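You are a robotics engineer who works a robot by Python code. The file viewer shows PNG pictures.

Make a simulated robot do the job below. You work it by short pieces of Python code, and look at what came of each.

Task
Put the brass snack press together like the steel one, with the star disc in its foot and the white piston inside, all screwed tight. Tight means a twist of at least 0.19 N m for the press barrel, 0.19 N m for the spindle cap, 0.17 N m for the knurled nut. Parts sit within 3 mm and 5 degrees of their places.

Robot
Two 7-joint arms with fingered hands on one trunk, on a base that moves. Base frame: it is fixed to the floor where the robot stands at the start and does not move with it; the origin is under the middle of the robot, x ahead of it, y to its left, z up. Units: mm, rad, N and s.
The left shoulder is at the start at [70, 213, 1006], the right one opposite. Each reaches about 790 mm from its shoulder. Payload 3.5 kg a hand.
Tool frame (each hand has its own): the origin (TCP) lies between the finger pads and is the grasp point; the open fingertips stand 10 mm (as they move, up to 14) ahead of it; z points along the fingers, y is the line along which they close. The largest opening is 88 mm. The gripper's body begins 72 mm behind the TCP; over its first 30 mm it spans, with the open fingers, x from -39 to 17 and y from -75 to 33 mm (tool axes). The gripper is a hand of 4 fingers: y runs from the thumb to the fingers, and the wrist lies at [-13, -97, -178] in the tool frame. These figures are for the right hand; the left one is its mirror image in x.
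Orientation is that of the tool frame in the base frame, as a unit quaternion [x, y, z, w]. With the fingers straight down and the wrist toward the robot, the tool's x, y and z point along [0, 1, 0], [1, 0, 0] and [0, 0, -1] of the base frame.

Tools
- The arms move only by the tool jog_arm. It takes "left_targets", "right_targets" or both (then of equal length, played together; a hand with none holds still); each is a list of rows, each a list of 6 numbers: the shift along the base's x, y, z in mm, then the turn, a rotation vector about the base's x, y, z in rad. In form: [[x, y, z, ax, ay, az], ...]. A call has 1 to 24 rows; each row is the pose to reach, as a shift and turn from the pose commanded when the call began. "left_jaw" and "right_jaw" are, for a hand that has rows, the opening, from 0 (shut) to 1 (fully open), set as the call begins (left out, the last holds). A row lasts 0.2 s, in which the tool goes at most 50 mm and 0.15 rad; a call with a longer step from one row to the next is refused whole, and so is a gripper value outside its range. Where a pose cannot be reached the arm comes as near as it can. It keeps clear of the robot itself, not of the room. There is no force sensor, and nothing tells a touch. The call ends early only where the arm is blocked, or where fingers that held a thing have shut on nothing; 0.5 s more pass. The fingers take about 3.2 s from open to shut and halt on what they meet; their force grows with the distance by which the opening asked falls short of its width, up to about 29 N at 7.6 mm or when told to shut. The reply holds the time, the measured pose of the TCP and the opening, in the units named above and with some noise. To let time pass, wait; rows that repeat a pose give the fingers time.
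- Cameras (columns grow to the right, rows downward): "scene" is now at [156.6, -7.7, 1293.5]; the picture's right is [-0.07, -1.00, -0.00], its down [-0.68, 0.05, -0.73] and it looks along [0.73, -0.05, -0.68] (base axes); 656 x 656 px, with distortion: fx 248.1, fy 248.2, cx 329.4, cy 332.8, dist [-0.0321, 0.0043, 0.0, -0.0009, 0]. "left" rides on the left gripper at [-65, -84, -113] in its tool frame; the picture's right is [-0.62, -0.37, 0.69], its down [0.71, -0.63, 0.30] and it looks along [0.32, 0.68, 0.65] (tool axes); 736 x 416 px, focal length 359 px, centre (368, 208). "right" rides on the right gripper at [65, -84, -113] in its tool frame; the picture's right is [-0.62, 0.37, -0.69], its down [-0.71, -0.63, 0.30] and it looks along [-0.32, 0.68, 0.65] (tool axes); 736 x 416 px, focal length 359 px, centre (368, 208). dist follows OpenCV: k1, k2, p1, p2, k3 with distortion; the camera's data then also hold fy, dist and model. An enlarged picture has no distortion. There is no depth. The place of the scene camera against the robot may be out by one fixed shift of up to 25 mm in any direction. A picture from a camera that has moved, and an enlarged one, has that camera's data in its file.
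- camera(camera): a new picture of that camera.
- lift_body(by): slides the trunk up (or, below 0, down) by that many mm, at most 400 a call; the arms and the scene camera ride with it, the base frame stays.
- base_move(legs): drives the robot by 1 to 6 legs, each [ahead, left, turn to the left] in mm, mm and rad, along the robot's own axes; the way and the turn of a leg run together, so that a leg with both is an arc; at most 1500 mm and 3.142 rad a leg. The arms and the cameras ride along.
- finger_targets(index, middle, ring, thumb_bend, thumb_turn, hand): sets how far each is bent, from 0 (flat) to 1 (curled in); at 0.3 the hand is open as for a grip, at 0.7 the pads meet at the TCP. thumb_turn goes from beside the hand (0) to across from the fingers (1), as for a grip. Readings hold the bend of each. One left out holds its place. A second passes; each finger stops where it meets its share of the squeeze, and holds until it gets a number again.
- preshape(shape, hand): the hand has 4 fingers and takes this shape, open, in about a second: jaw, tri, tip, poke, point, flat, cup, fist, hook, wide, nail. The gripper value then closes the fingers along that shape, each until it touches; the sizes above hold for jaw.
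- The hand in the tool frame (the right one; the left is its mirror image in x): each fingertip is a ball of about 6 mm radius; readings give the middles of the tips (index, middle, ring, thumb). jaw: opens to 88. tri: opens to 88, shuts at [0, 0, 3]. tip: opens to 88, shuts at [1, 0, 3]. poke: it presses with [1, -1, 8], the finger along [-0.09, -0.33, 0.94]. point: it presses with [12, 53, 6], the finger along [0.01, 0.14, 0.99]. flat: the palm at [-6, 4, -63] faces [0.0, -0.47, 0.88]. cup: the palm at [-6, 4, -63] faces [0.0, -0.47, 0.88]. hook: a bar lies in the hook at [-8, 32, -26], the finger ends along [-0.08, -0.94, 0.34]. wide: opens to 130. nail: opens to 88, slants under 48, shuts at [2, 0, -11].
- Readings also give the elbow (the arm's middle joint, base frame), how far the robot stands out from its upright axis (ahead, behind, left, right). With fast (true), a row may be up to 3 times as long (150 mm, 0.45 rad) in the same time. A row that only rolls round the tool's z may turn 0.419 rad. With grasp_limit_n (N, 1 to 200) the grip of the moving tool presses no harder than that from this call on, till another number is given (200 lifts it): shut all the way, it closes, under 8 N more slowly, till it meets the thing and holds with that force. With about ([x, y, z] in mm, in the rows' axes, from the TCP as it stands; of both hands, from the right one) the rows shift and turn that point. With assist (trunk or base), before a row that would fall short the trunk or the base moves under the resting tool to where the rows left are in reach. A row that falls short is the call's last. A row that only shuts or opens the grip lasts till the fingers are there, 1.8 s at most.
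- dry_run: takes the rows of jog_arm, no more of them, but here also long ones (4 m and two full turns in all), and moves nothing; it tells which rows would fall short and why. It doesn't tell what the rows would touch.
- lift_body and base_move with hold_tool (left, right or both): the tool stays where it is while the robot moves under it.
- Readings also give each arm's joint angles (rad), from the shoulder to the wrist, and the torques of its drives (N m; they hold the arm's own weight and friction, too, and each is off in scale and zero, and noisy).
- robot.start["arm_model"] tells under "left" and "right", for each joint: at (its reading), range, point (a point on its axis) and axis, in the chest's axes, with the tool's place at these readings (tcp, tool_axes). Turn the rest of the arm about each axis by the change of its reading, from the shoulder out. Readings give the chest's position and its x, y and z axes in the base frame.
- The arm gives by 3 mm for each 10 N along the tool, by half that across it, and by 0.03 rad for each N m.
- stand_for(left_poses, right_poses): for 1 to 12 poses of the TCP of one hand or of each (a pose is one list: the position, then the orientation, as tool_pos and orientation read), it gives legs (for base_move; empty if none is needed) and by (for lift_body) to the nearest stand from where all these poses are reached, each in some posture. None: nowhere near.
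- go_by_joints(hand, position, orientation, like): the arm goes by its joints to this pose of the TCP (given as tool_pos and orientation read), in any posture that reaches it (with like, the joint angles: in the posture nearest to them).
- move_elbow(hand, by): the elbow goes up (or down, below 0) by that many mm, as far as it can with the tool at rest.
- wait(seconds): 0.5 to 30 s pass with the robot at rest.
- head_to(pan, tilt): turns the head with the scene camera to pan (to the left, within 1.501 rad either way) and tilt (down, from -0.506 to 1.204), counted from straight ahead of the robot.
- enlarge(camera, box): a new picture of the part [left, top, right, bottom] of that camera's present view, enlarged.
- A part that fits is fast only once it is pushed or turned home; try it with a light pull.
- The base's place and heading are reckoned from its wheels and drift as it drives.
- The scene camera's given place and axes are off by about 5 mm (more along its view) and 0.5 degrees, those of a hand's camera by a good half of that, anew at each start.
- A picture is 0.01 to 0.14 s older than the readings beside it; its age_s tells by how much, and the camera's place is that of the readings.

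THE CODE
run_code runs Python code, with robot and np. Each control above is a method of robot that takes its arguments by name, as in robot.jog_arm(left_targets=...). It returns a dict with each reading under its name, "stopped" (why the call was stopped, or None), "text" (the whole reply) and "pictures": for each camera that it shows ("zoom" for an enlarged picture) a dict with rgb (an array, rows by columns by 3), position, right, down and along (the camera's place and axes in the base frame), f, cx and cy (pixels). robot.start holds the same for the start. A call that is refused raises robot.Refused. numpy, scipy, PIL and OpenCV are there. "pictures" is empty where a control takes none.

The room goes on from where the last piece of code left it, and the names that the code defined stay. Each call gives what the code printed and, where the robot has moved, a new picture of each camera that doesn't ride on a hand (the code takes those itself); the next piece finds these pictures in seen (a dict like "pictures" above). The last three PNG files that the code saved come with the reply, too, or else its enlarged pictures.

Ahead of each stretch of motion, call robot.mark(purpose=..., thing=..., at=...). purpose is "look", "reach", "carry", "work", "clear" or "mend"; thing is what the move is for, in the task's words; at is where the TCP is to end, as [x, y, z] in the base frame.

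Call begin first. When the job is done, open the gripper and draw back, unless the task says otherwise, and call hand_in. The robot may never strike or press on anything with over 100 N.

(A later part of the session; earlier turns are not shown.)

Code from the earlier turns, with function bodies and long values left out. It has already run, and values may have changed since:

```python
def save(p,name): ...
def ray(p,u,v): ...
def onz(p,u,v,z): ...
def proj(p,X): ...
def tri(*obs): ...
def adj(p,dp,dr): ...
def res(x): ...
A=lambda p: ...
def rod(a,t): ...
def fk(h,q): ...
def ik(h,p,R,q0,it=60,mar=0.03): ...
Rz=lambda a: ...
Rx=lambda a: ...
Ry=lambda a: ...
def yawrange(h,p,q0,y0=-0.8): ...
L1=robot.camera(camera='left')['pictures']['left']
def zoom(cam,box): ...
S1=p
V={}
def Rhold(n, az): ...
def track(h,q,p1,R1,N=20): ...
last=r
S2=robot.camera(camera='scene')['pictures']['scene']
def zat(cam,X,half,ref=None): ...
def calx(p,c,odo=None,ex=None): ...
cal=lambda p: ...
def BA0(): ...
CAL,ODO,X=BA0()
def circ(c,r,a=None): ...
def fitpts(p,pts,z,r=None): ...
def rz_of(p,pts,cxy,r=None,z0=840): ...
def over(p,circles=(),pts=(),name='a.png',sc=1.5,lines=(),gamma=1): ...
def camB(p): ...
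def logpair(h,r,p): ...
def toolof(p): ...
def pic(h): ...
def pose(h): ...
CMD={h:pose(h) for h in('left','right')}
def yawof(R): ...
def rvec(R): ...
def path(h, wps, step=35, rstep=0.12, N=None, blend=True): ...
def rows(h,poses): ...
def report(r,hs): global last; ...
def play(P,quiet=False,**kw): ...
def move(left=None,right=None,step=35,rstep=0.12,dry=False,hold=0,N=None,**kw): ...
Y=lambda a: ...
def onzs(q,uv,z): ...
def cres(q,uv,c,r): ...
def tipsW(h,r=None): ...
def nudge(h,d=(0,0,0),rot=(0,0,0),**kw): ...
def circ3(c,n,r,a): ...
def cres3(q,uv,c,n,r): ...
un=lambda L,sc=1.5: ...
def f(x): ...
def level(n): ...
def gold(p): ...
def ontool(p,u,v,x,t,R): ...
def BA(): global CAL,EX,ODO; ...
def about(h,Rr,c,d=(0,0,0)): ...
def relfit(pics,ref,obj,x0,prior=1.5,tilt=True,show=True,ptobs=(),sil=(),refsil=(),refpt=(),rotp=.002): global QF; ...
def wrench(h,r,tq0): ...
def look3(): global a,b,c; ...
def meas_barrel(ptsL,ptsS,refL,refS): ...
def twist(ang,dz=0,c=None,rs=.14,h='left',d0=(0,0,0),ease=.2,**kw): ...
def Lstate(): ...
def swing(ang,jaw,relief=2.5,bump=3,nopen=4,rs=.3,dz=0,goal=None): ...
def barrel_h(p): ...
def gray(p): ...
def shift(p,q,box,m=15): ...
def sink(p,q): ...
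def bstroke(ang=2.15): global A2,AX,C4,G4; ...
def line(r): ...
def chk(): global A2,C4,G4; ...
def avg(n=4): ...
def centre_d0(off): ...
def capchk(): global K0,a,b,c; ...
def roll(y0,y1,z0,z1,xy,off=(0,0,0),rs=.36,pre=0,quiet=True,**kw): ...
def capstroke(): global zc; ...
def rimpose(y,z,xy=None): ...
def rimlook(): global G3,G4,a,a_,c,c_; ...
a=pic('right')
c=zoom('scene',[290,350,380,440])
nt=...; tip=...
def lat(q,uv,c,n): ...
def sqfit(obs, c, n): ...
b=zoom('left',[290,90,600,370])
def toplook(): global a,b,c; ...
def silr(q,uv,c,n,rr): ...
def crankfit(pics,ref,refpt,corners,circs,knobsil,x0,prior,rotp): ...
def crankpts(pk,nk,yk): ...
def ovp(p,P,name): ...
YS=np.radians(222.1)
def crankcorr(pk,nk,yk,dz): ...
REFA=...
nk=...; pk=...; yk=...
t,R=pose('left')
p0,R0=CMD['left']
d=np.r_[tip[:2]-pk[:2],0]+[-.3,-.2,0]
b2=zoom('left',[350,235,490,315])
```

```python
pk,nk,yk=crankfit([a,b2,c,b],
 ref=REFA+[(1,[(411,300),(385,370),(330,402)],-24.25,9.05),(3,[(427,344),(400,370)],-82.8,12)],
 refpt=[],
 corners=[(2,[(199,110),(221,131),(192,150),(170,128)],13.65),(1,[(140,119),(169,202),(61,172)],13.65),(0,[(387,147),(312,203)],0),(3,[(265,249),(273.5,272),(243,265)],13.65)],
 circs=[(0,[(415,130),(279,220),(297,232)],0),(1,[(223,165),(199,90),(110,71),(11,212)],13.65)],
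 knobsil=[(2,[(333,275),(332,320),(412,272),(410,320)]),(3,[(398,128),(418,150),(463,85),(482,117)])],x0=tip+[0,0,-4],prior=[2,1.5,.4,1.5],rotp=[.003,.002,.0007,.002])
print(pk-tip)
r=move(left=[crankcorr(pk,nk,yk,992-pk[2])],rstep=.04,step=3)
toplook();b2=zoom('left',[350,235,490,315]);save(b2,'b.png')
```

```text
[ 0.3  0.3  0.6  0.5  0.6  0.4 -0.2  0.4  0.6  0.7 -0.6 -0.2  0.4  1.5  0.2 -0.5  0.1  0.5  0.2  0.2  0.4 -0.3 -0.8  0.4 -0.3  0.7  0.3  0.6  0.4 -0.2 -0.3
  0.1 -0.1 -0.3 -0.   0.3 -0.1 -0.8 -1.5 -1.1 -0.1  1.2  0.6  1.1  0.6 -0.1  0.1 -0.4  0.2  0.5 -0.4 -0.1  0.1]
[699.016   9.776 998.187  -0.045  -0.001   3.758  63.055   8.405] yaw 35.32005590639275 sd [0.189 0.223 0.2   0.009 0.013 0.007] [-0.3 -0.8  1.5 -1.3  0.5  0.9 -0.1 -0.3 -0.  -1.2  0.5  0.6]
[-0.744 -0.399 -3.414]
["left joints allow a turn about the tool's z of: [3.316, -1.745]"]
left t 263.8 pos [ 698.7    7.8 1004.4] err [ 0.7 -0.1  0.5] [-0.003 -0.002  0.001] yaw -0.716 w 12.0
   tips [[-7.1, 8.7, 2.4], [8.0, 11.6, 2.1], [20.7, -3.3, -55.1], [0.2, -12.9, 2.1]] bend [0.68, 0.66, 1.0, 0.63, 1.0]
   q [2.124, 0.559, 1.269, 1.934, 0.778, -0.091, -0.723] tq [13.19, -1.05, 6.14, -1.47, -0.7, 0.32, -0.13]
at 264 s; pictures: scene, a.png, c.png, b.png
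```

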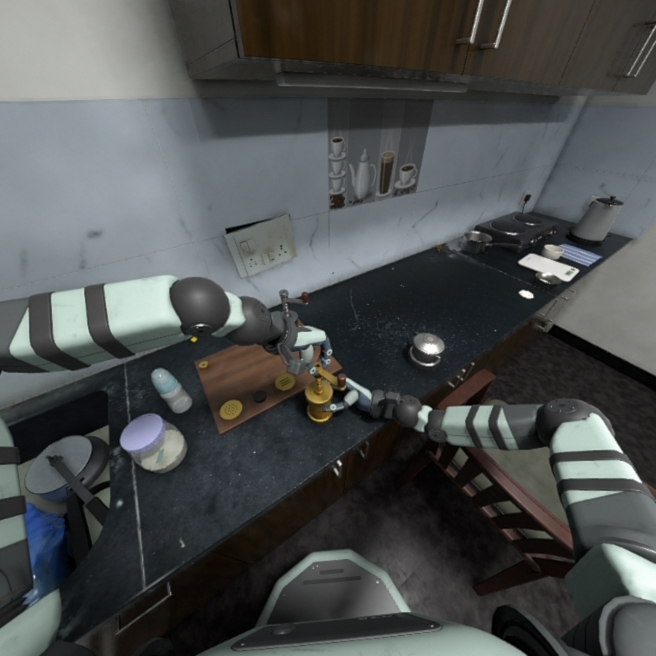

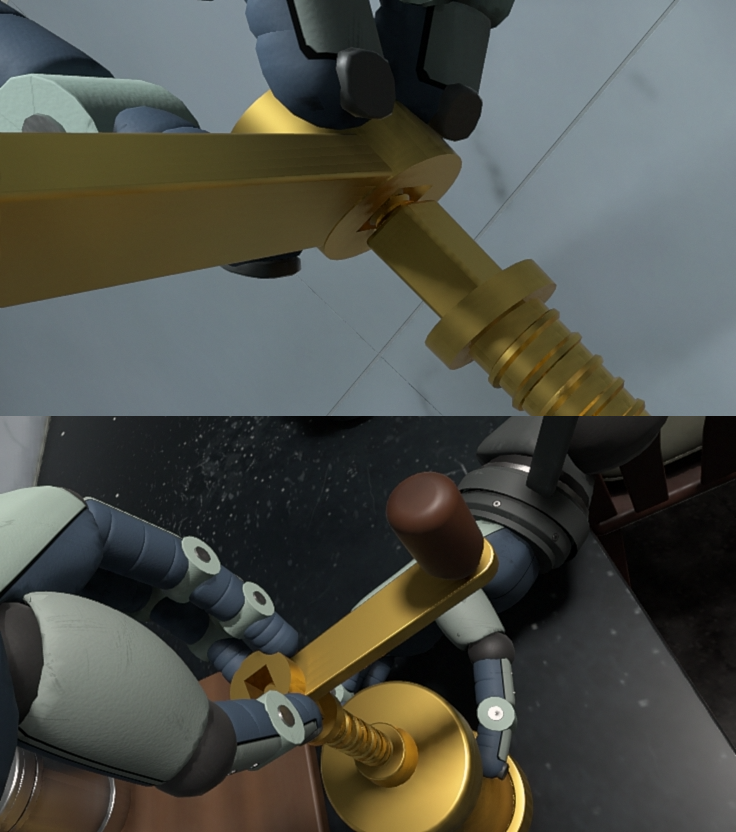

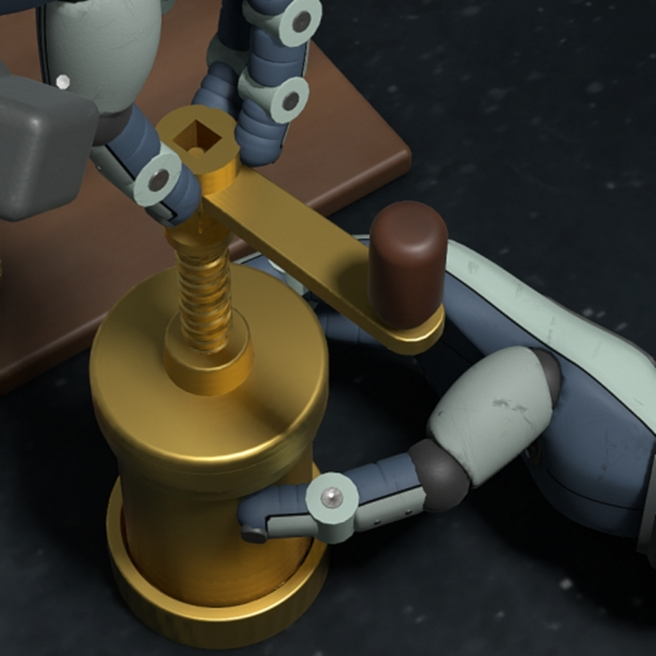

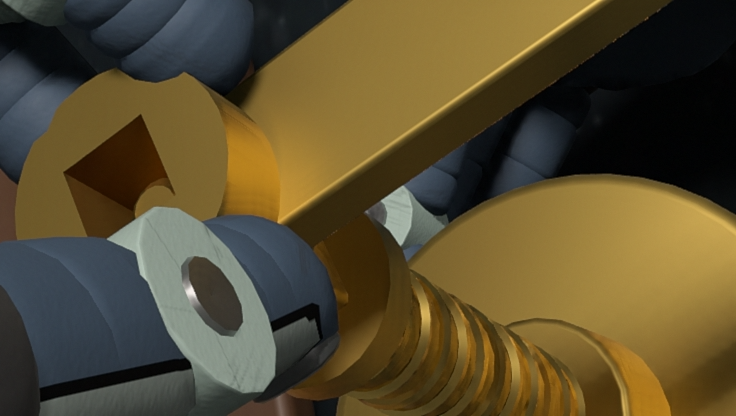

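```python
REFA=[(0,[(426,342),(529,260)],-24.25,9.05),(0,[(452,369),(556,285)],-27.8,9.05),(2,[(209,394),(164,358),(254,353)],-82.8,12)]
pk,nk,yk=crankfit([a,b2,c,b],
 ref=REFA+[(1,[(391,290),(360,365),(305,388)],-24.25,9.05),(3,[(417,340),(390,368)],-82.8,12)],
 refpt=[(2,(197,152),0)],
 corners=[(2,[(196,120),(222,138),(197,158),(171,140)],13.65),(1,[(141,114),(175,192),(64,173)],13.65),(0,[(431,188),(356,230)],0),(3,[(266,248),(275.5,269.5),(243.5,265)],13.65)],
 circs=[(0,[(462,162),(325,254),(340,260)],0),(1,[(228,155),(203,85),(113,69),(15,210)],13.65)],
 knobsil=[(2,[(370,245),(369,285),(448,243),(445,285)]),(3,[(393,116),(414,140),(457,72),(477,105)])],x0=tip+[0,0,-9],prior=[2,1.5,.4,1.5],rotp=[.003,.002,.0007,.002])
print(pk-tip)
a3=zoom('right',[100,45,200,102]);save(a3,'a.png')
```

```text
[ 0.5  0.5  0.9  0.7  0.   0.3  0.7  0.6 -3.  -0.   0.6  1.2 -0.8  0.9 -0.1 -0.4  0.  -0.5  0.5  0.1  0.3  0.  -0.3  0.7 -0.7  1.5  0.5  0.3  1.4 -1.2 -0.7
  0.7 -0.2 -0.5 -0.2  0.3  0.4 -0.7 -0.8 -1.9  0.1  0.6  0.8  1.3  0.2  0.  -0.3 -0.3 -0.2  0.5 -0.2  0.3  0.5]
[700.165   9.887 992.493   0.022  -0.009   3.937  63.264   8.451] yaw 45.58326672809187 sd [0.198 0.229 0.189 0.011 0.014 0.008] [-0.6 -1.7  1.3 -0.  -0.1  0.2 -0.  -0.2  0.   0.   0.   0.1]
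[ 0.405 -0.287 -9.108]
at 264 s; pictures: a.png
```

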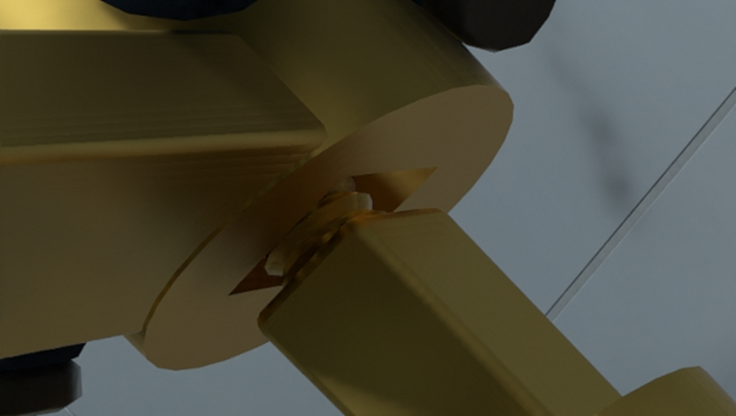

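```python
robot.mark(purpose='work',thing='crank',at=[tip[0],tip[1],989])
p1,R1_=crankcorr(pk,nk,yk,-1.7)
r=move(left=[(p1,R1_),(p1-[0,0,3.5],R1_)],rstep=.03,step=1.3)
toplook();a3=zoom('right',[100,45,200,102]);save(a3,'b.png')
```

```text
["left joints allow a turn about the tool's z of: [3.142, -1.92]"]
left t 265.3 pos [697.8   8.  999.2] err [ 0.5 -0.5  0.6] [-0.     0.003  0.006] yaw -0.772 w 12.3
   tips [[-7.1, 8.7, 2.4], [8.0, 11.6, 2.1], [20.7, -3.3, -55.1], [0.2, -12.9, 2.1]] bend [0.68, 0.66, 1.0, 0.63, 1.0]
   q [2.107, 0.578, 1.258, 1.936, 0.74, -0.103, -0.794] tq [13.31, -1.14, 6.09, -1.49, -0.72, 0.14, -0.1]
at 265 s; pictures: scene, a.png, c.png, b.png
```

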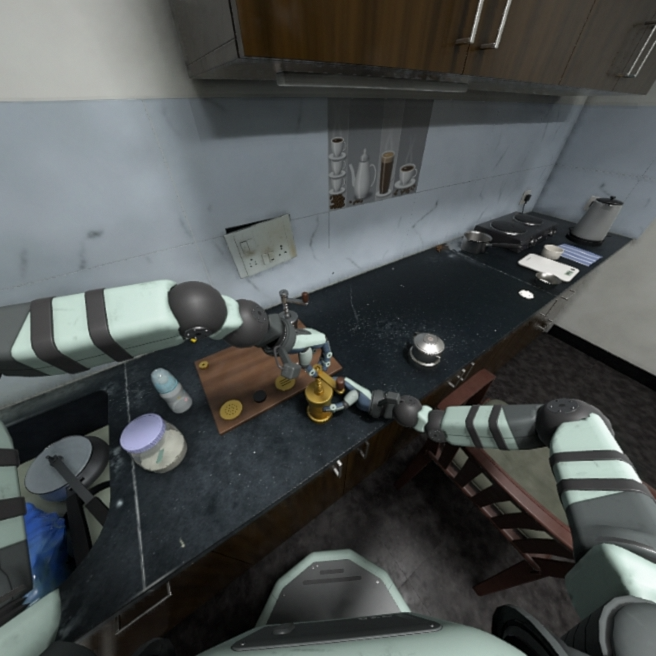

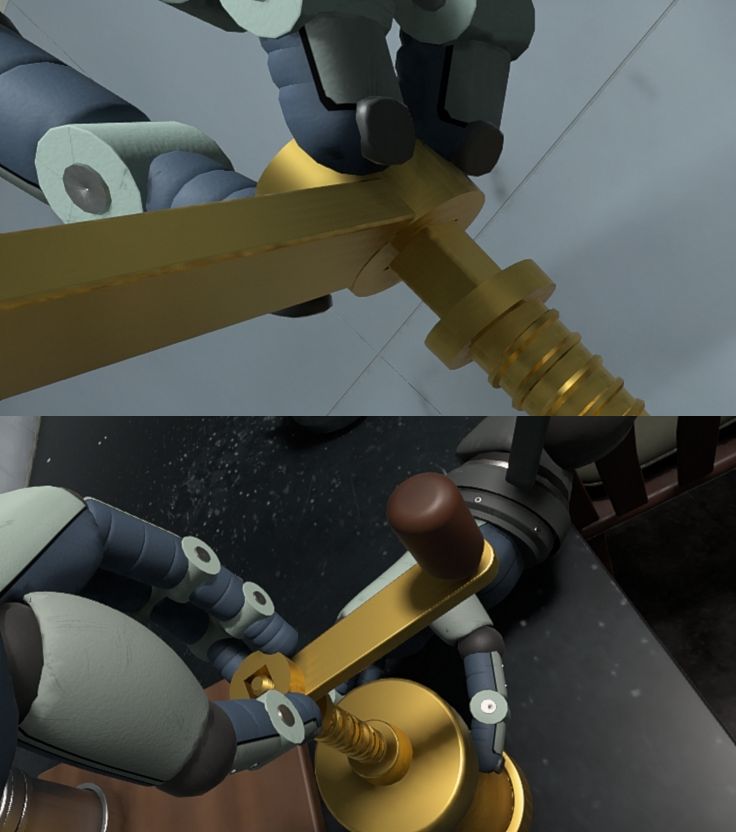

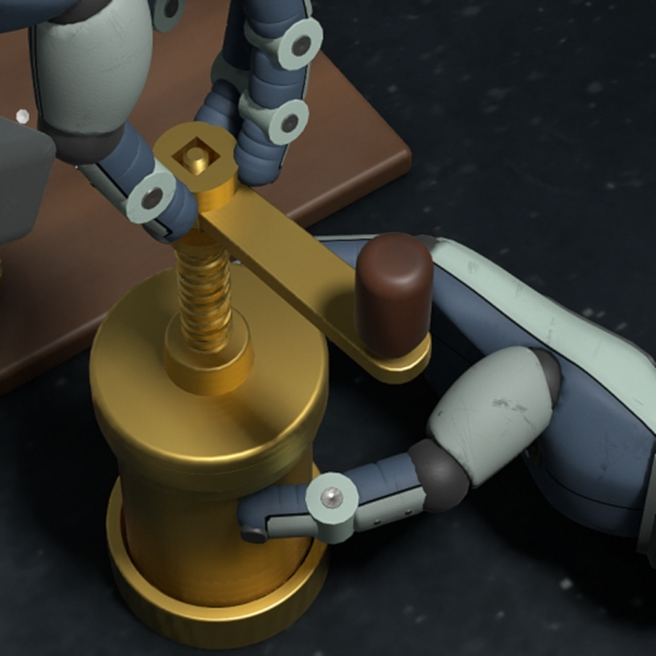

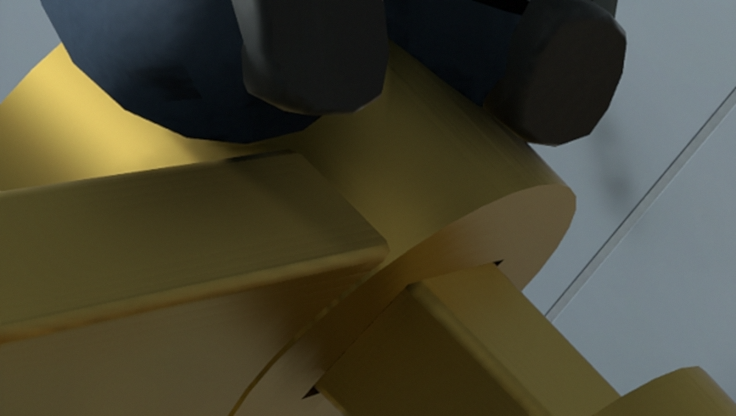

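```python
r=nudge('left',(0,0,-11.5),step=2.5)
toplook();a3=zoom('right',[100,60,240,140]);save(a3,'b.png')
```

```text
["left joints allow a turn about the tool's z of: [3.142, -1.92]"]
left t 266.7 pos [695.8   8.8 988.9] err [-1.4  0.3  1.7] [-0.001 -0.001  0.004] yaw -0.774 w 12.3
   tips [[-8.7, 8.8, 3.4], [8.0, 11.6, 2.1], [20.7, -3.3, -55.1], [0.2, -12.9, 2.1]] bend [0.67, 0.65, 1.0, 0.63, 1.0]
   q [2.087, 0.579, 1.246, 1.944, 0.724, -0.08, -0.803] tq [12.16, -0.72, 5.25, -1.39, -0.44, 0.04, -0.2]
at 267 s; pictures: scene, a.png, c.png, b.png
```

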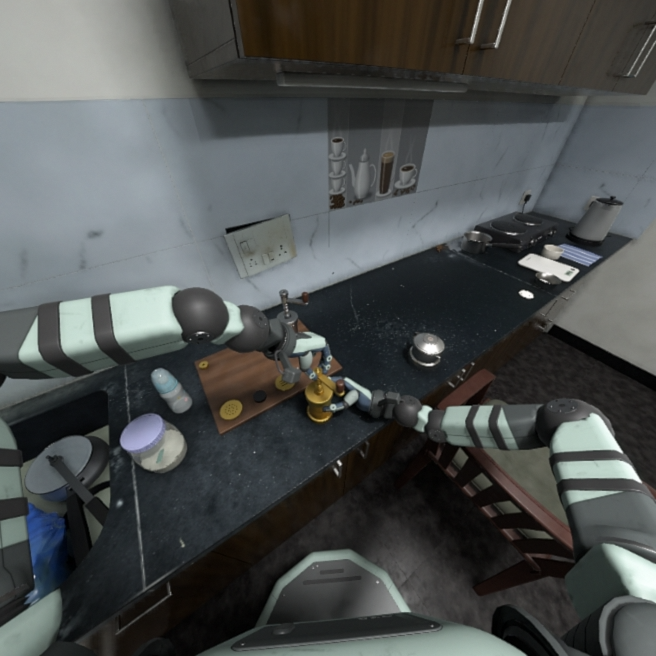

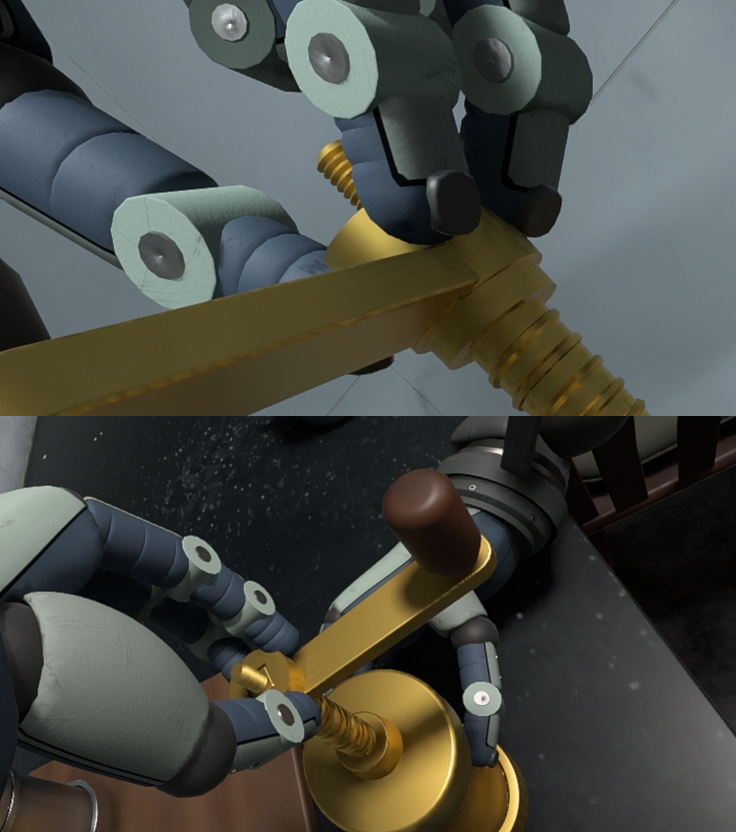

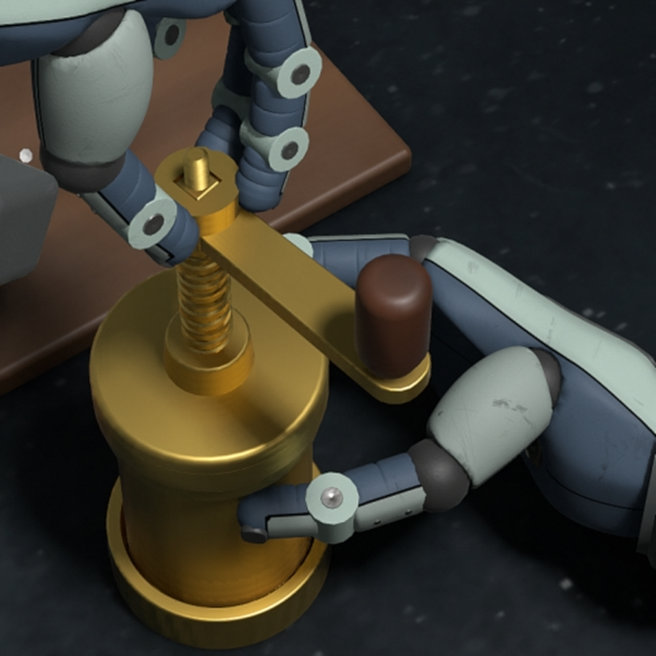

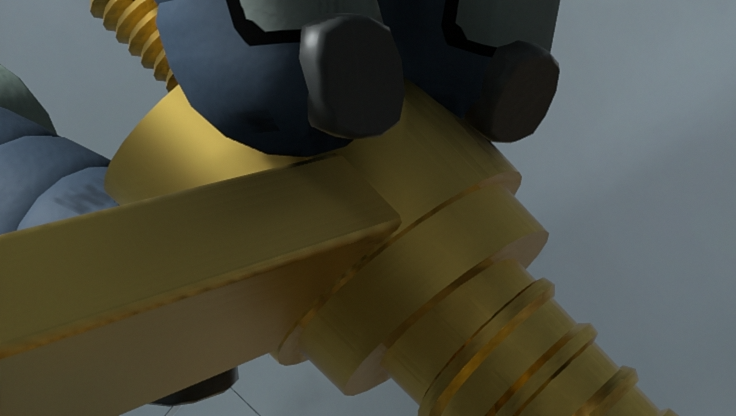

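```python
S2['cam']='scene';L1['cam']='left'
print('bottle base',tri((cal(S1),161,377),(cal(V['R6']),305,110),(cal(V['R3']),133,166)))
print('bottle top',tri((cal(S1),131,339),(cal(L1),250,372),(cal(S2),161,376)))
C=np.array(last['chest position']);q0=np.array(last['left_joint angles'])
for y in(-1,-.5,0,.4):
    q,n=track('left',q0,np.array([859,345,843])-C,Y(y));Ps=fk('left',q)[2]+C;print(y,q,round(n,3),Ps[3].round(),Ps[5].round(),np.array([859,345,843])+Y(y)@[-68,-92,-122])
```

```text
bottle base (array([743.599, 378.241, 824.22 ]), [2.7, 1.8, 1.6])
bottle top (array([743.564, 376.368, 949.347]), [3.8, 3.6, 1.7])
-1 [ 1.641  0.589  0.807  0.599  0.377 -1.    -1.86 ] 0.001 [ 552.  360. 1117.] [ 817.  433. 1021.] [752.072 385.675 965.   ]
-0.5 [ 1.757  0.788  0.922  1.07   0.476 -0.395 -1.495] 0.0 [ 518.  406. 1144.] [ 780.  403. 1021.] [745.661 329.432 965.   ]
0 [ 1.8    0.801  0.946  1.274  0.612  0.043 -1.021] 0.0 [ 515.  409. 1153.] [ 762.  358. 1021.] [767. 277. 965.]
0.4 [ 1.806  0.694  0.95   1.277  0.822  0.241 -0.571] 0.0 [ 533.  384. 1159.] [ 765.  319. 1021.] [800.743 246.541 965.   ]
at 267 s; pictures: none, as the robot has not moved
```

```python
Nn=X['nut']
robot.mark(purpose='clear',thing='crank',at=[tip[0],tip[1],1035])
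r=nudge('left',(0,0,1),left_jaw=.48,hold=4,quiet=True)
robot.mark(purpose='reach',thing='knurled nut',at=[Nn[0],Nn[1],843])
W=[(CMD['left'][0]+[1,1,42],CMD['left'][1]),([800,200,1010],Y(.1)),([Nn[0],Nn[1]-15,925],Y(.6)),([*Nn[:2],864],Y(.62))]
move(left=W+[([*Nn[:2],842],Y(.62))],dry=True)
r=move(left=W,step=32)
b=zoom('left',[300,170,600,370]);a=pic('right');c=zoom('scene',[140,300,260,420])
save(np.vstack([a['rgb'],over(b,[[*Nn,12.6]],tipsW('left'),None,sc=1)]),'a.png');save(c,'c.png')
sS=zoom('scene',[304,363,334,393]);sR=zoom('right',[60,30,270,150]);save(sR,'b.png')
```

```text
19 every row is in reach
left fingertips at the last pose, as now bent (base frame): [[886.0, 355.0, 840.0], [877.0, 367.0, 840.0], [842.0, 360.0, 891.0], [836.0, 330.0, 841.0]]
["left joints allow a turn about the tool's z of: [1.745, -0.524]"]
left t 273.0 pos [860.2 345.  864.7] err [ 1.2 -0.3  0.7] [-0.001 -0.003 -0.002] yaw 0.618 w 43.0
   tips [[-7.8, 26.9, 3.6], [6.3, 26.9, 3.2], [20.7, -5.5, -46.7], [0.7, -28.2, 2.5]] bend [0.51, 0.51, 0.95, 0.5, 1.0]
   q [1.873, 0.599, 0.913, 1.239, 0.986, 0.23, -0.3] tq [16.25, -2.11, 4.58, -1.62, 0.04, 0.36, -0.12]
at 273 s; pictures: scene, a.png, c.png, b.png
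```

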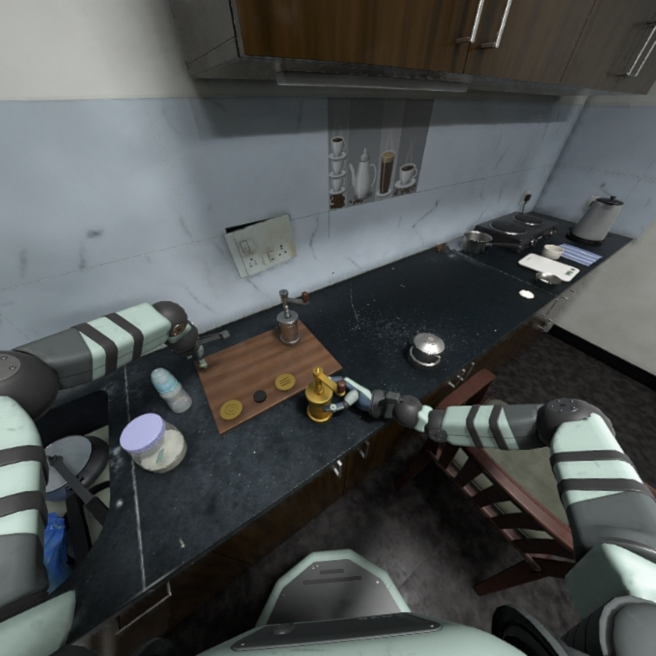

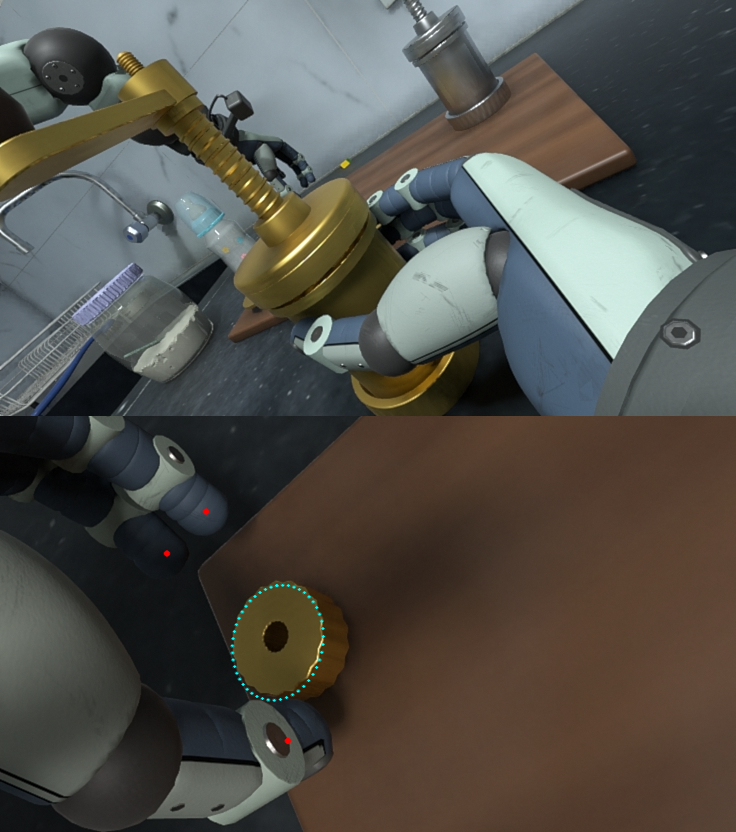

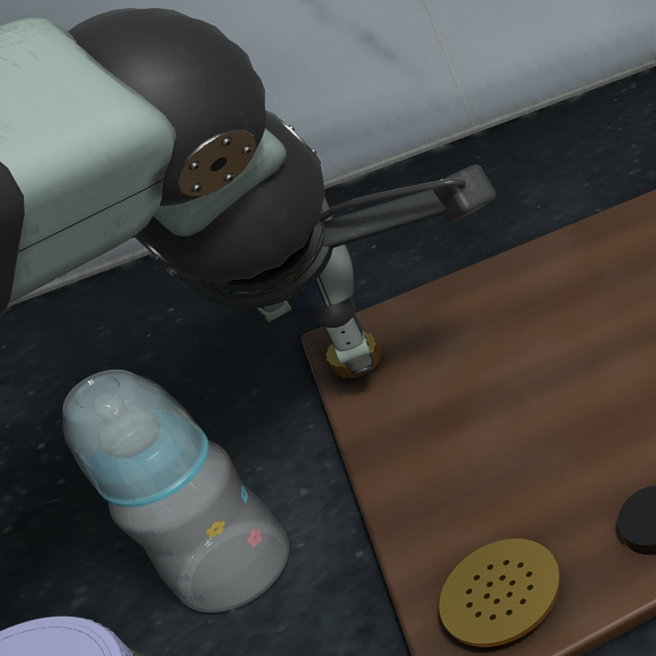

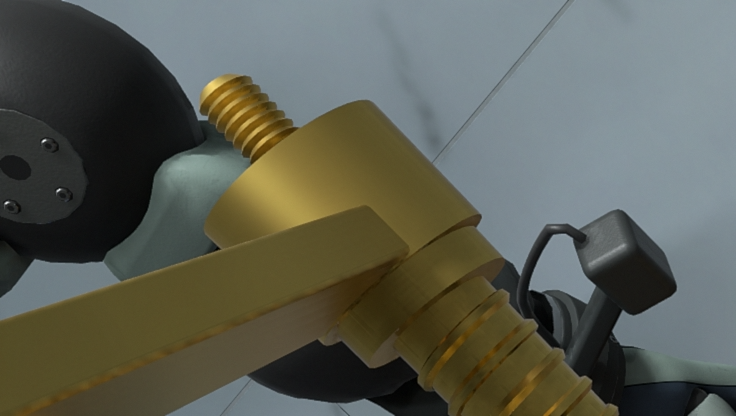

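```python
r=move(left=[([Nn[0]-.3,Nn[1]+.3,842.3],Y(.62))],left_jaw=.4,step=10,quiet=True)
r=nudge('left',left_jaw=0,grasp_limit_n=9)
print(tipsW('left'))
b0=zoom('left',[300,170,600,370]);over(b0,[[*Nn,12.6]],tipsW('left'),'b.png')
```

```text
["left joints allow a turn about the tool's z of: [1.745, -0.524]"]
left t 275.7 pos [859.6 344.9 844.2] err [ 0.9 -0.7  1.9] [-0.002 -0.002 -0.002] yaw 0.618 w 19.0
   tips [[-6.4, 14.6, 3.2], [8.3, 13.8, 3.1], [21.0, -5.8, -50.2], [0.0, -16.9, 1.6]] bend [0.62, 0.63, 0.98, 0.6, 1.0]
   q [1.831, 0.592, 0.899, 1.227, 0.946, 0.246, -0.293] tq [16.61, -1.77, 4.21, -1.64, 0.05, 0.35, -0.17]
[[875.213 348.112 841.021]
 [866.039 359.625 841.077]
 [842.574 358.708 894.321]
 [845.834 335.066 842.572]]
at 276 s; pictures: scene, b.png
```

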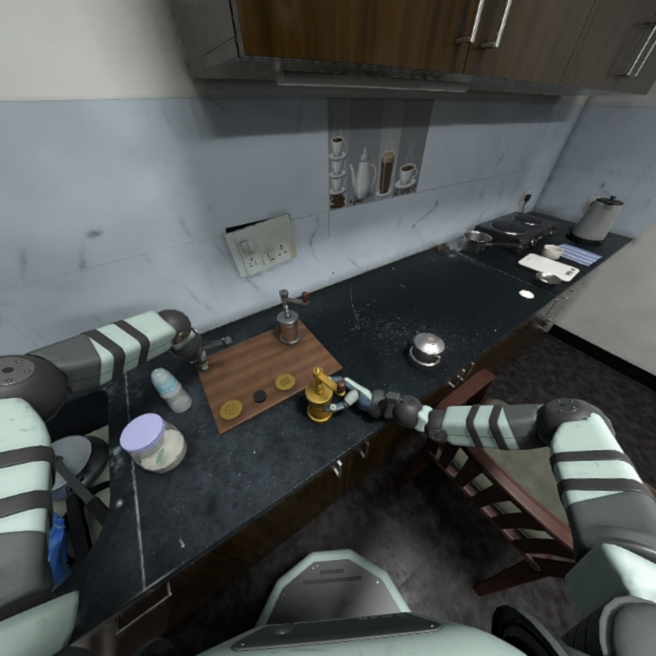

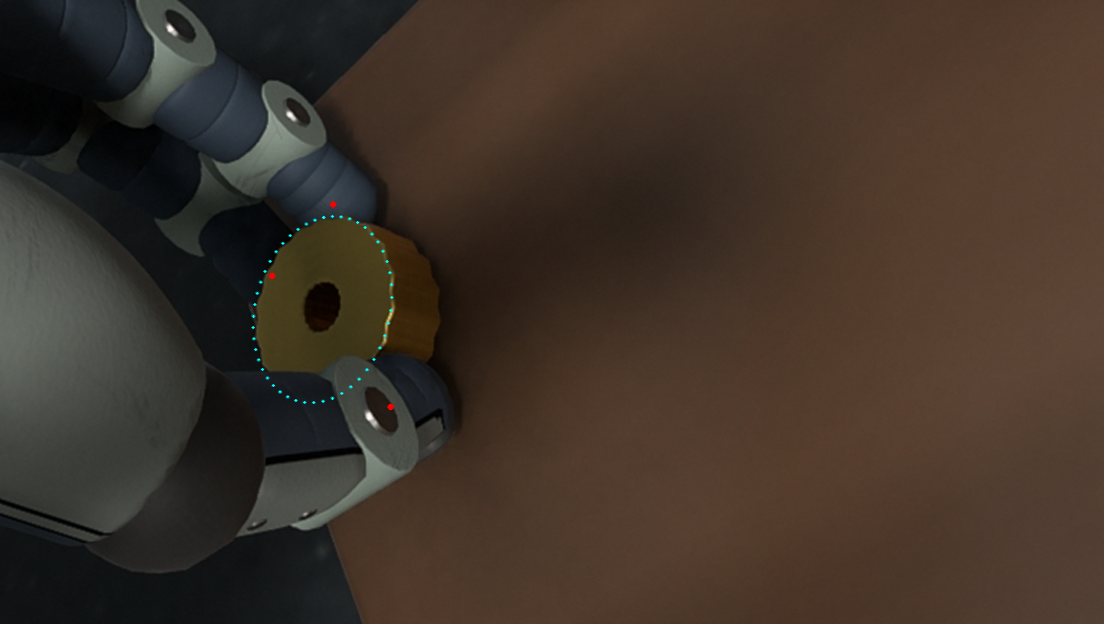

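```python
robot.mark(purpose='carry',thing='knurled nut',at=[tip[0],tip[1],1008])
r=nudge('left',(0,-1,22),step=10)
b=zoom('left',[300,170,600,370]);sh=shift(b0,b,(175,150,285,240),30);print(sh)
if abs(sh[:2]).max()<20 and sh[2]>.6:
    r=move(left=[([Nn[0]-3,Nn[1]-25,930],Y(.58)),([770,150,1025],Y(-.2)),([tip[0]+3,tip[1]+8,1028],Y(-.72)),([tip[0],tip[1],1015],Y(-.75))],step=32)
def nutlook():
    global a,b,c
    a=zoom('right',[30,0,230,113]);b=zoom('left',[345,215,525,317]);c=zoom('scene',[298,350,340,392])
    save(np.vstack([a['rgb'],b['rgb']]),'a.png');save(c,'c.png')
nutlook()
```

```text
["left joints allow a turn about the tool's z of: [1.745, -0.524]"]
left t 276.8 pos [859.2 344.7 865.5] err [0.5 0.1 1.2] [-0.003  0.     0.001] yaw 0.621 w 17.6
   tips [[-7.5, 14.5, 3.6], [6.9, 12.6, 3.3], [21.0, -3.9, -55.4], [0.0, -16.9, 1.6]] bend [0.63, 0.64, 1.0, 0.61, 1.0]
   q [1.88, 0.597, 0.902, 1.244, 0.986, 0.225, -0.293] tq [16.95, -2.19, 4.75, -1.41, 0.1, 0.5, -0.12]
[1.99 0.23 0.96]
["left joints allow a turn about the tool's z of: [2.793, -1.571]"]
left t 280.7 pos [ 700.3    8.3 1016.8] err [ 0.5 -1.9  1.8] [-0.007  0.001  0.001] yaw -0.749 w 15.6
   tips [[-7.9, 13.8, 4.8], [7.8, 12.9, 3.8], [21.0, -3.9, -55.4], [-1.3, -16.4, 3.1]] bend [0.62, 0.64, 1.0, 0.62, 1.0]
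   q [2.206, 0.473, 1.265, 1.927, 0.874, -0.073, -0.747] tq [12.83, 0.19, 5.56, -1.8, -0.49, 0.22, -0.18]
at 281 s; pictures: scene, a.png, c.png
```

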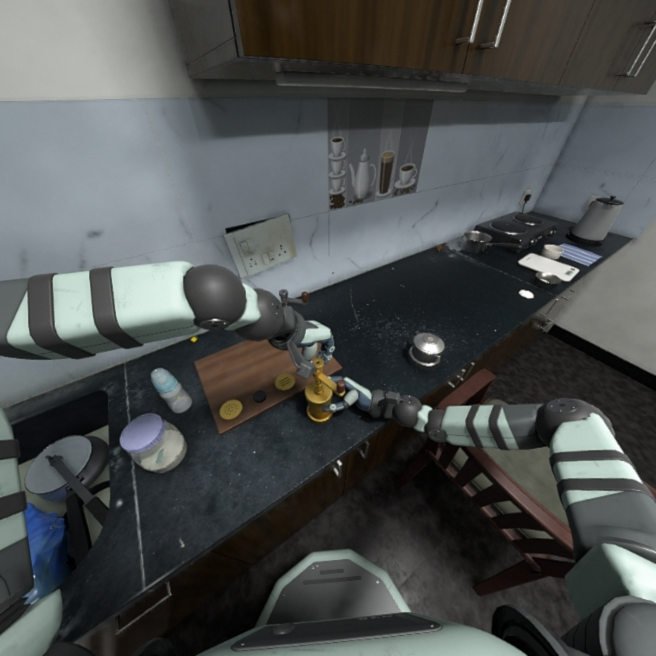

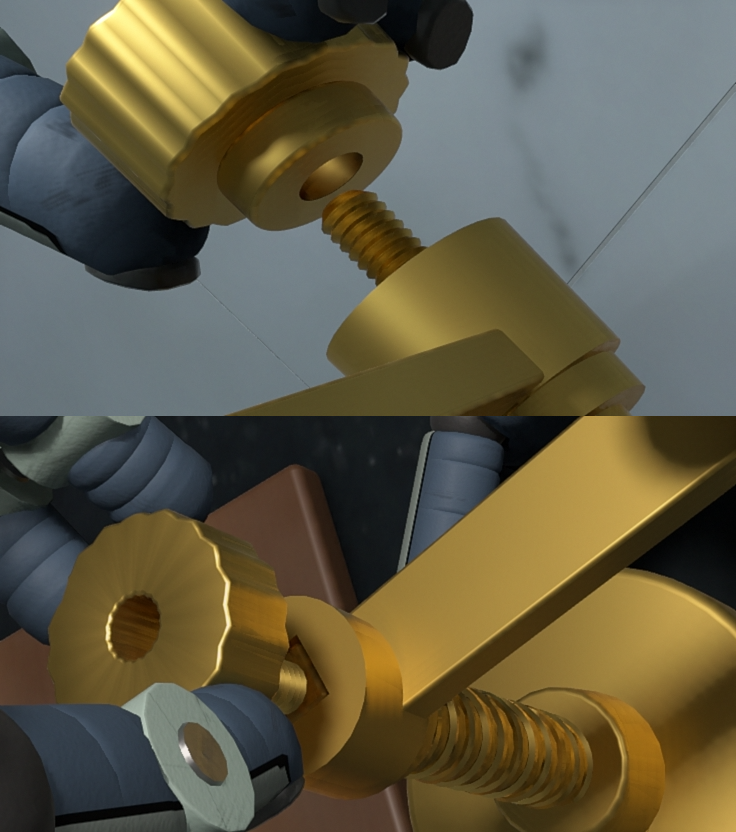

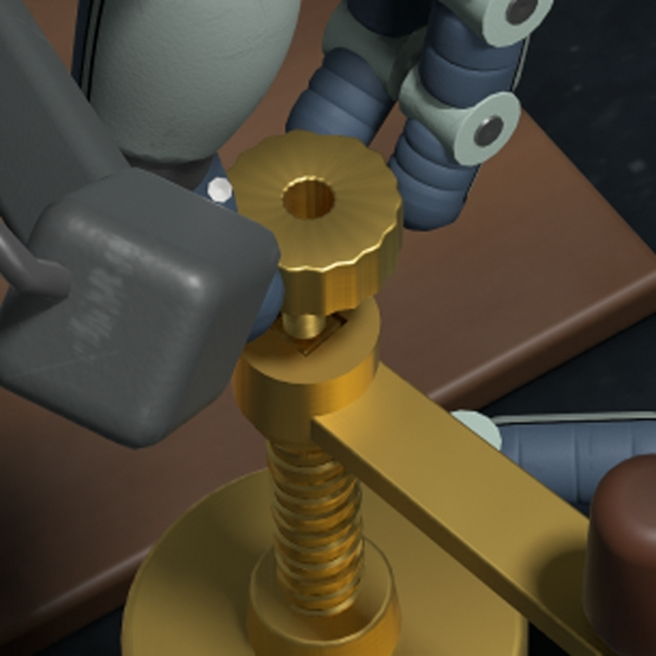

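```python
HT=tip-10.6*nt
ref=[(0,[(327,352),(497,217),(400,265)],HT,10.75),(0,[(620,346)],tip-24.25*nt,10.75),(1,[(365,268),(295,180),(330,347)],HT,10.75),(1,[(665,355)],tip-82.8*nt,12),(2,[(381,325),(305,383)],HT,10.75),(2,[(247,620),(400,615)],tip-82.8*nt,12)]
obj=[(0,[(402,130),(255,222),(280,230),(350,192+0)][:3],0,8.4),(0,[(409,68),(180,222)],3.7,12.6),(0,[(62,98)],13.5,12.6),(1,[(226,200),(160,94),(49,245),(85,135),(212,125)],13.5,12.5),(2,[(401,200),(310,130),(315,268),(240,155),(375,243)],13.5,12.5)]
pn,nn=relfit([a,b,c],ref,obj,tip+[0,0,3],prior=[2,1.5,.4],rotp=[.003,.002,.0007],ptobs=[(0,(331,176),0),(1,(133,211),13.5),(2,(308,198),13.5)],refpt=[(0,(336,200),tip)],refsil=[(2,[(282,320),(326,320)],tip,3)])
print(pn-tip);t,R=pose('left');print(R.T@(pn+8*nn-t))
```

```text
obj [ 700.39    8.92 1003.18] n [ 0.021 -0.03 ] sd [0.132 0.219 0.106 0.008 0.015] cam shifts [-0.5 -2.3  0.2  0.4  0.4 -1.1 -0.1 -0.4 -0. ] rms 0.83 max 3.0
[ 0.629 -1.253  1.579]
[ 0.519 -0.087  5.648]
at 281 s; pictures: none, as the robot has not moved
```

```python
Rr=level(nt).T@level([.019,-.02,1])
r=move(left=[about('left',Rr,pn,[-.65,1.2,-.8])])
nutlook()
```

```text
["left joints allow a turn about the tool's z of: [2.793, -1.571]"]
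left t 281.9 pos [ 699.9   11.5 1016.1] err [ 0.9 -0.1  1.9] [-0.001 -0.002 -0.   ] yaw -0.75 w 18.1
   tips [[-8.3, 13.5, 3.3], [7.8, 12.9, 3.8], [21.0, -3.9, -55.4], [0.1, -16.4, 1.8]] bend [0.63, 0.64, 1.0, 0.6, 1.0]
   q [2.201, 0.497, 1.262, 1.951, 0.86, -0.047, -0.75] tq [13.49, 0.02, 5.56, -1.76, -0.48, 0.25, -0.2]
at 282 s; pictures: scene, a.png, c.png
```

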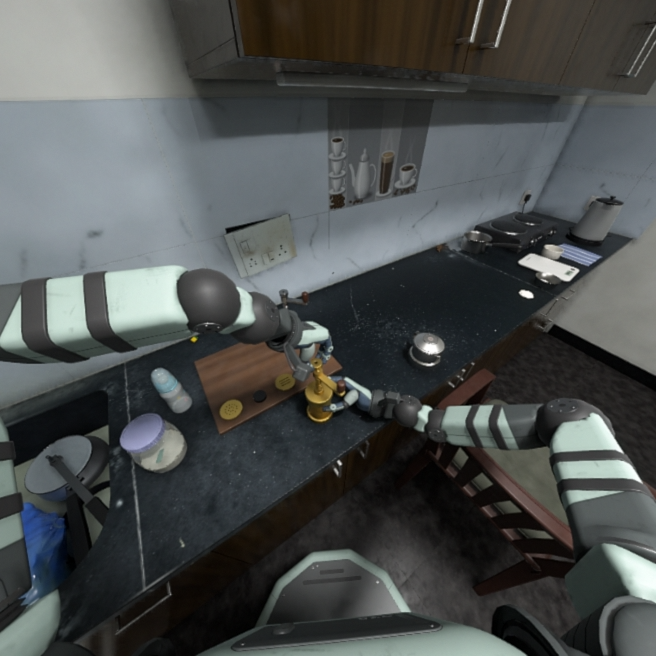

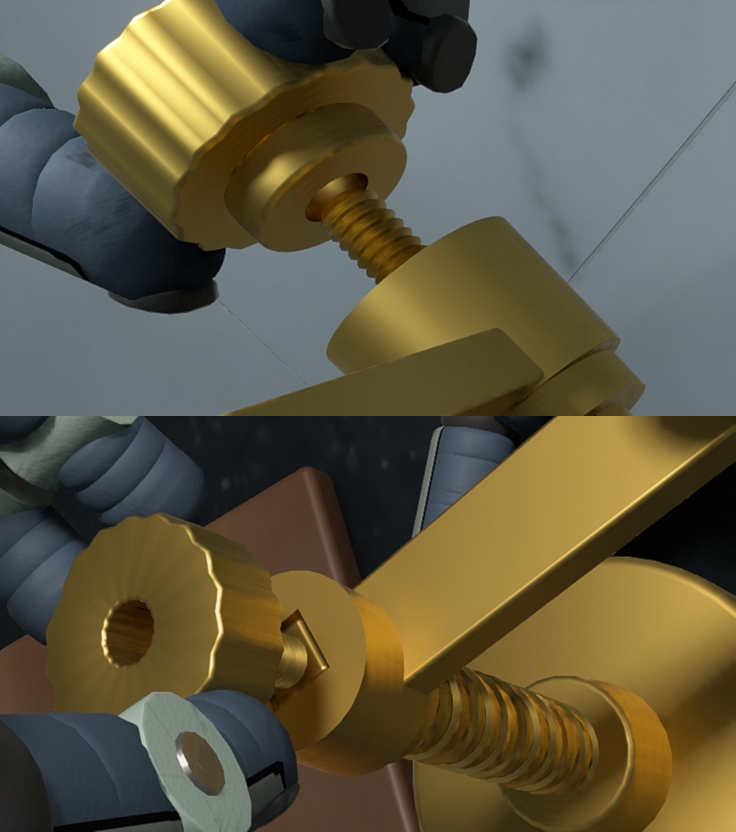

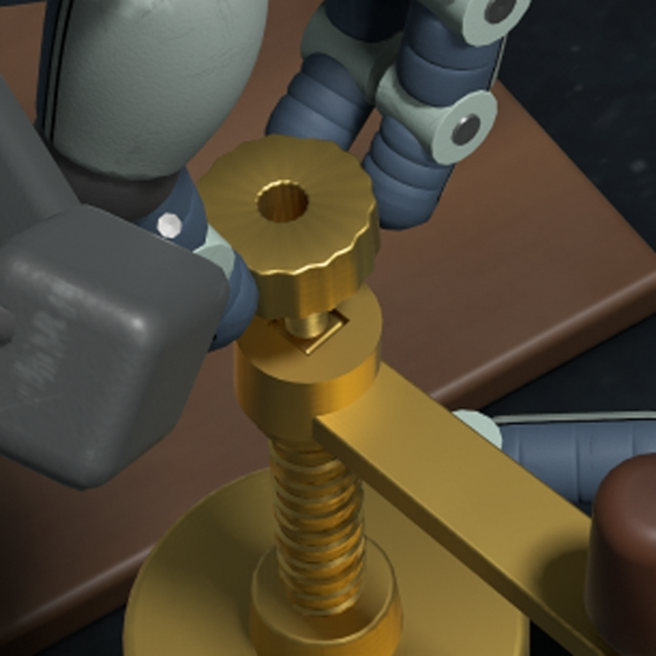

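```python
def nutfit(refL,objR,objL,objS,ptR,ptL,ptS,dS=(2,-1),tipR=None):
    dS=np.array(dS)
    ref=[(0,[(327,351),(497,216),(400,264)],HT,10.75),(0,[(620,345)],tip-24.25*nt,10.75),(1,refL[0],HT,10.75),(1,refL[1],tip-82.8*nt,12),(2,np.array([(381,325),(305,383)])+dS,HT,10.75),(2,np.array([(247,620),(400,615)])+dS,tip-82.8*nt,12)]
    obj=[(0,*o) for o in objR]+[(1,objL,13.5,12.5),(2,objS,13.5,12.5)]
    pt=[(1,ptL,13.5),(2,ptS,13.5)]+([(0,ptR,0)] if ptR else [])
    pn,nn=relfit([a,b,c],ref,obj,tip+[0,0,1],prior=[2,1.5,.4],rotp=[.003,.002,.0007],ptobs=pt,refpt=[(0,(336,199),tip)],refsil=[(2,np.array([(282,320),(326,320)])+dS,tip,3)])
    print(pn-tip);return pn,nn
pn,nn=nutfit(([(366,240),(297,155),(330,321)],[(671,343)]),[([(407,152),(259,240),(285,252)],0,8.4),([(415,93),(186,243)],3.7,12.6),([(75,122)],13.5,12.6)],[(219,207),(160,98),(46,240),(85,133),(206,133)],[(378,205),(285,134),(292,271),(215,162),(352,247)],(336,197),(128,216),(283,202))
```

```text
obj [ 700.47   12.11 1002.45] n [0.019 0.005] sd [0.121 0.245 0.108 0.008 0.016] cam shifts [-0.4 -1.9  0.3  0.8  0.2 -1.5 -0.1 -0.3 -0. ] rms 0.75 max 2.2
[0.707 1.936 0.845]
at 282 s; pictures: none, as the robot has not moved
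```

```python
c_,a_=c,a
r=nudge('left',(-.6,-1.5,0))
nutlook()
print(shift(c_,c,(245,170,325,235),30),shift(c_,c,(250,470,400,620),10))
```

```text
["left joints allow a turn about the tool's z of: [2.793, -1.571]"]
left t 282.4 pos [ 699.2   10.1 1014.8] err [ 0.8 -0.   0.6] [-0.    -0.001  0.001] yaw -0.748 w 18.1
   tips [[-8.3, 13.5, 3.3], [7.8, 12.9, 3.8], [21.0, -3.9, -55.4], [0.1, -16.4, 1.8]] bend [0.63, 0.64, 1.0, 0.6, 1.0]
   q [2.203, 0.492, 1.264, 1.953, 0.86, -0.047, -0.745] tq [13.14, -0.48, 5.74, -2.3, -0.35, 0.32, -0.13]
[10.4   4.05  0.99] [-0.2  -0.14  0.99]
at 282 s; pictures: scene, a.png, c.png
```

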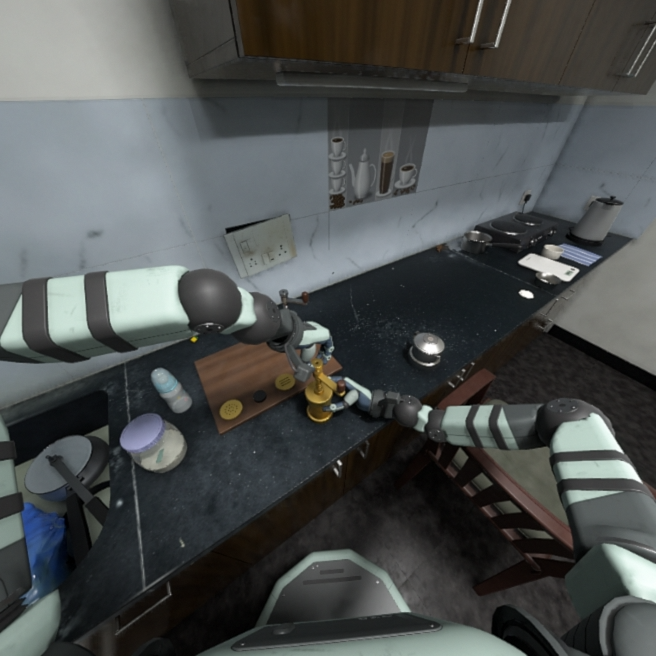

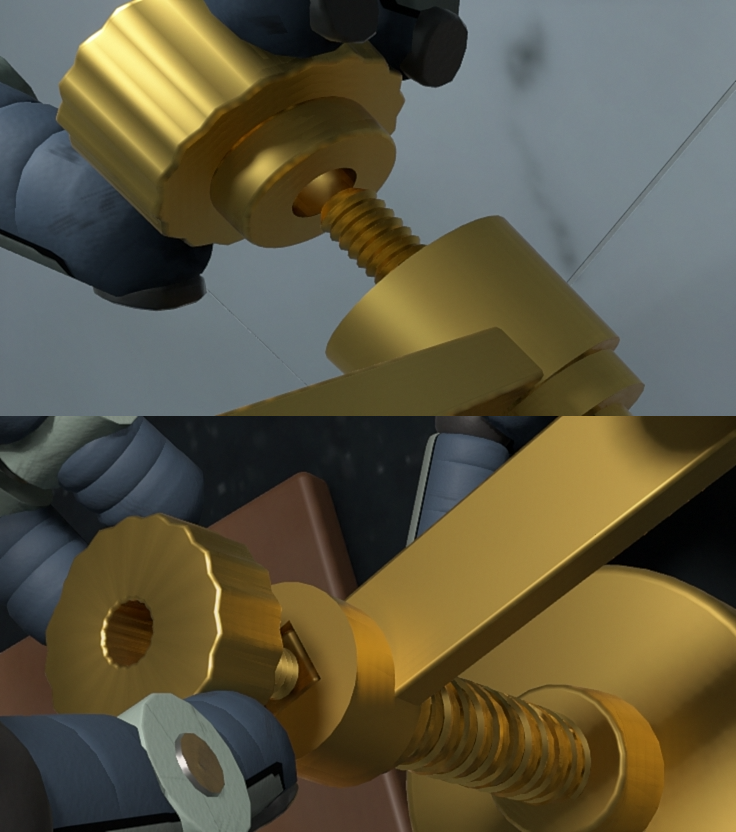

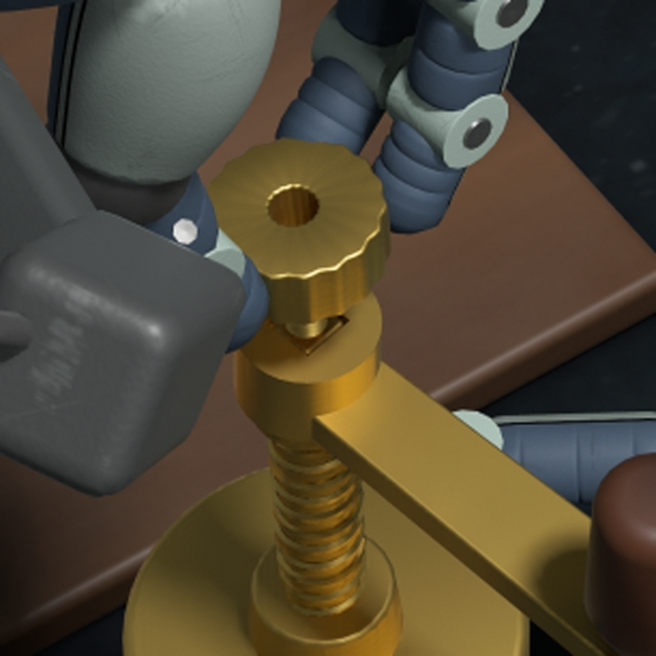

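```python
import inspect
print(CMD)
nutlook()
```

```text
{'left': (array([ 698.37 ,   10.135, 1014.161]), array([[ 0.682,  0.732,  0.012],
       [ 0.732, -0.681, -0.022],
       [-0.008,  0.024, -1.   ]])), 'right': (array([701.287,   6.134, 883.5  ]), array([[-0.   ,  0.955, -0.296],
       [-0.   ,  0.296,  0.955],
       [ 1.   ,  0.   ,  0.   ]]))}
at 282 s; pictures: a.png, c.png
```

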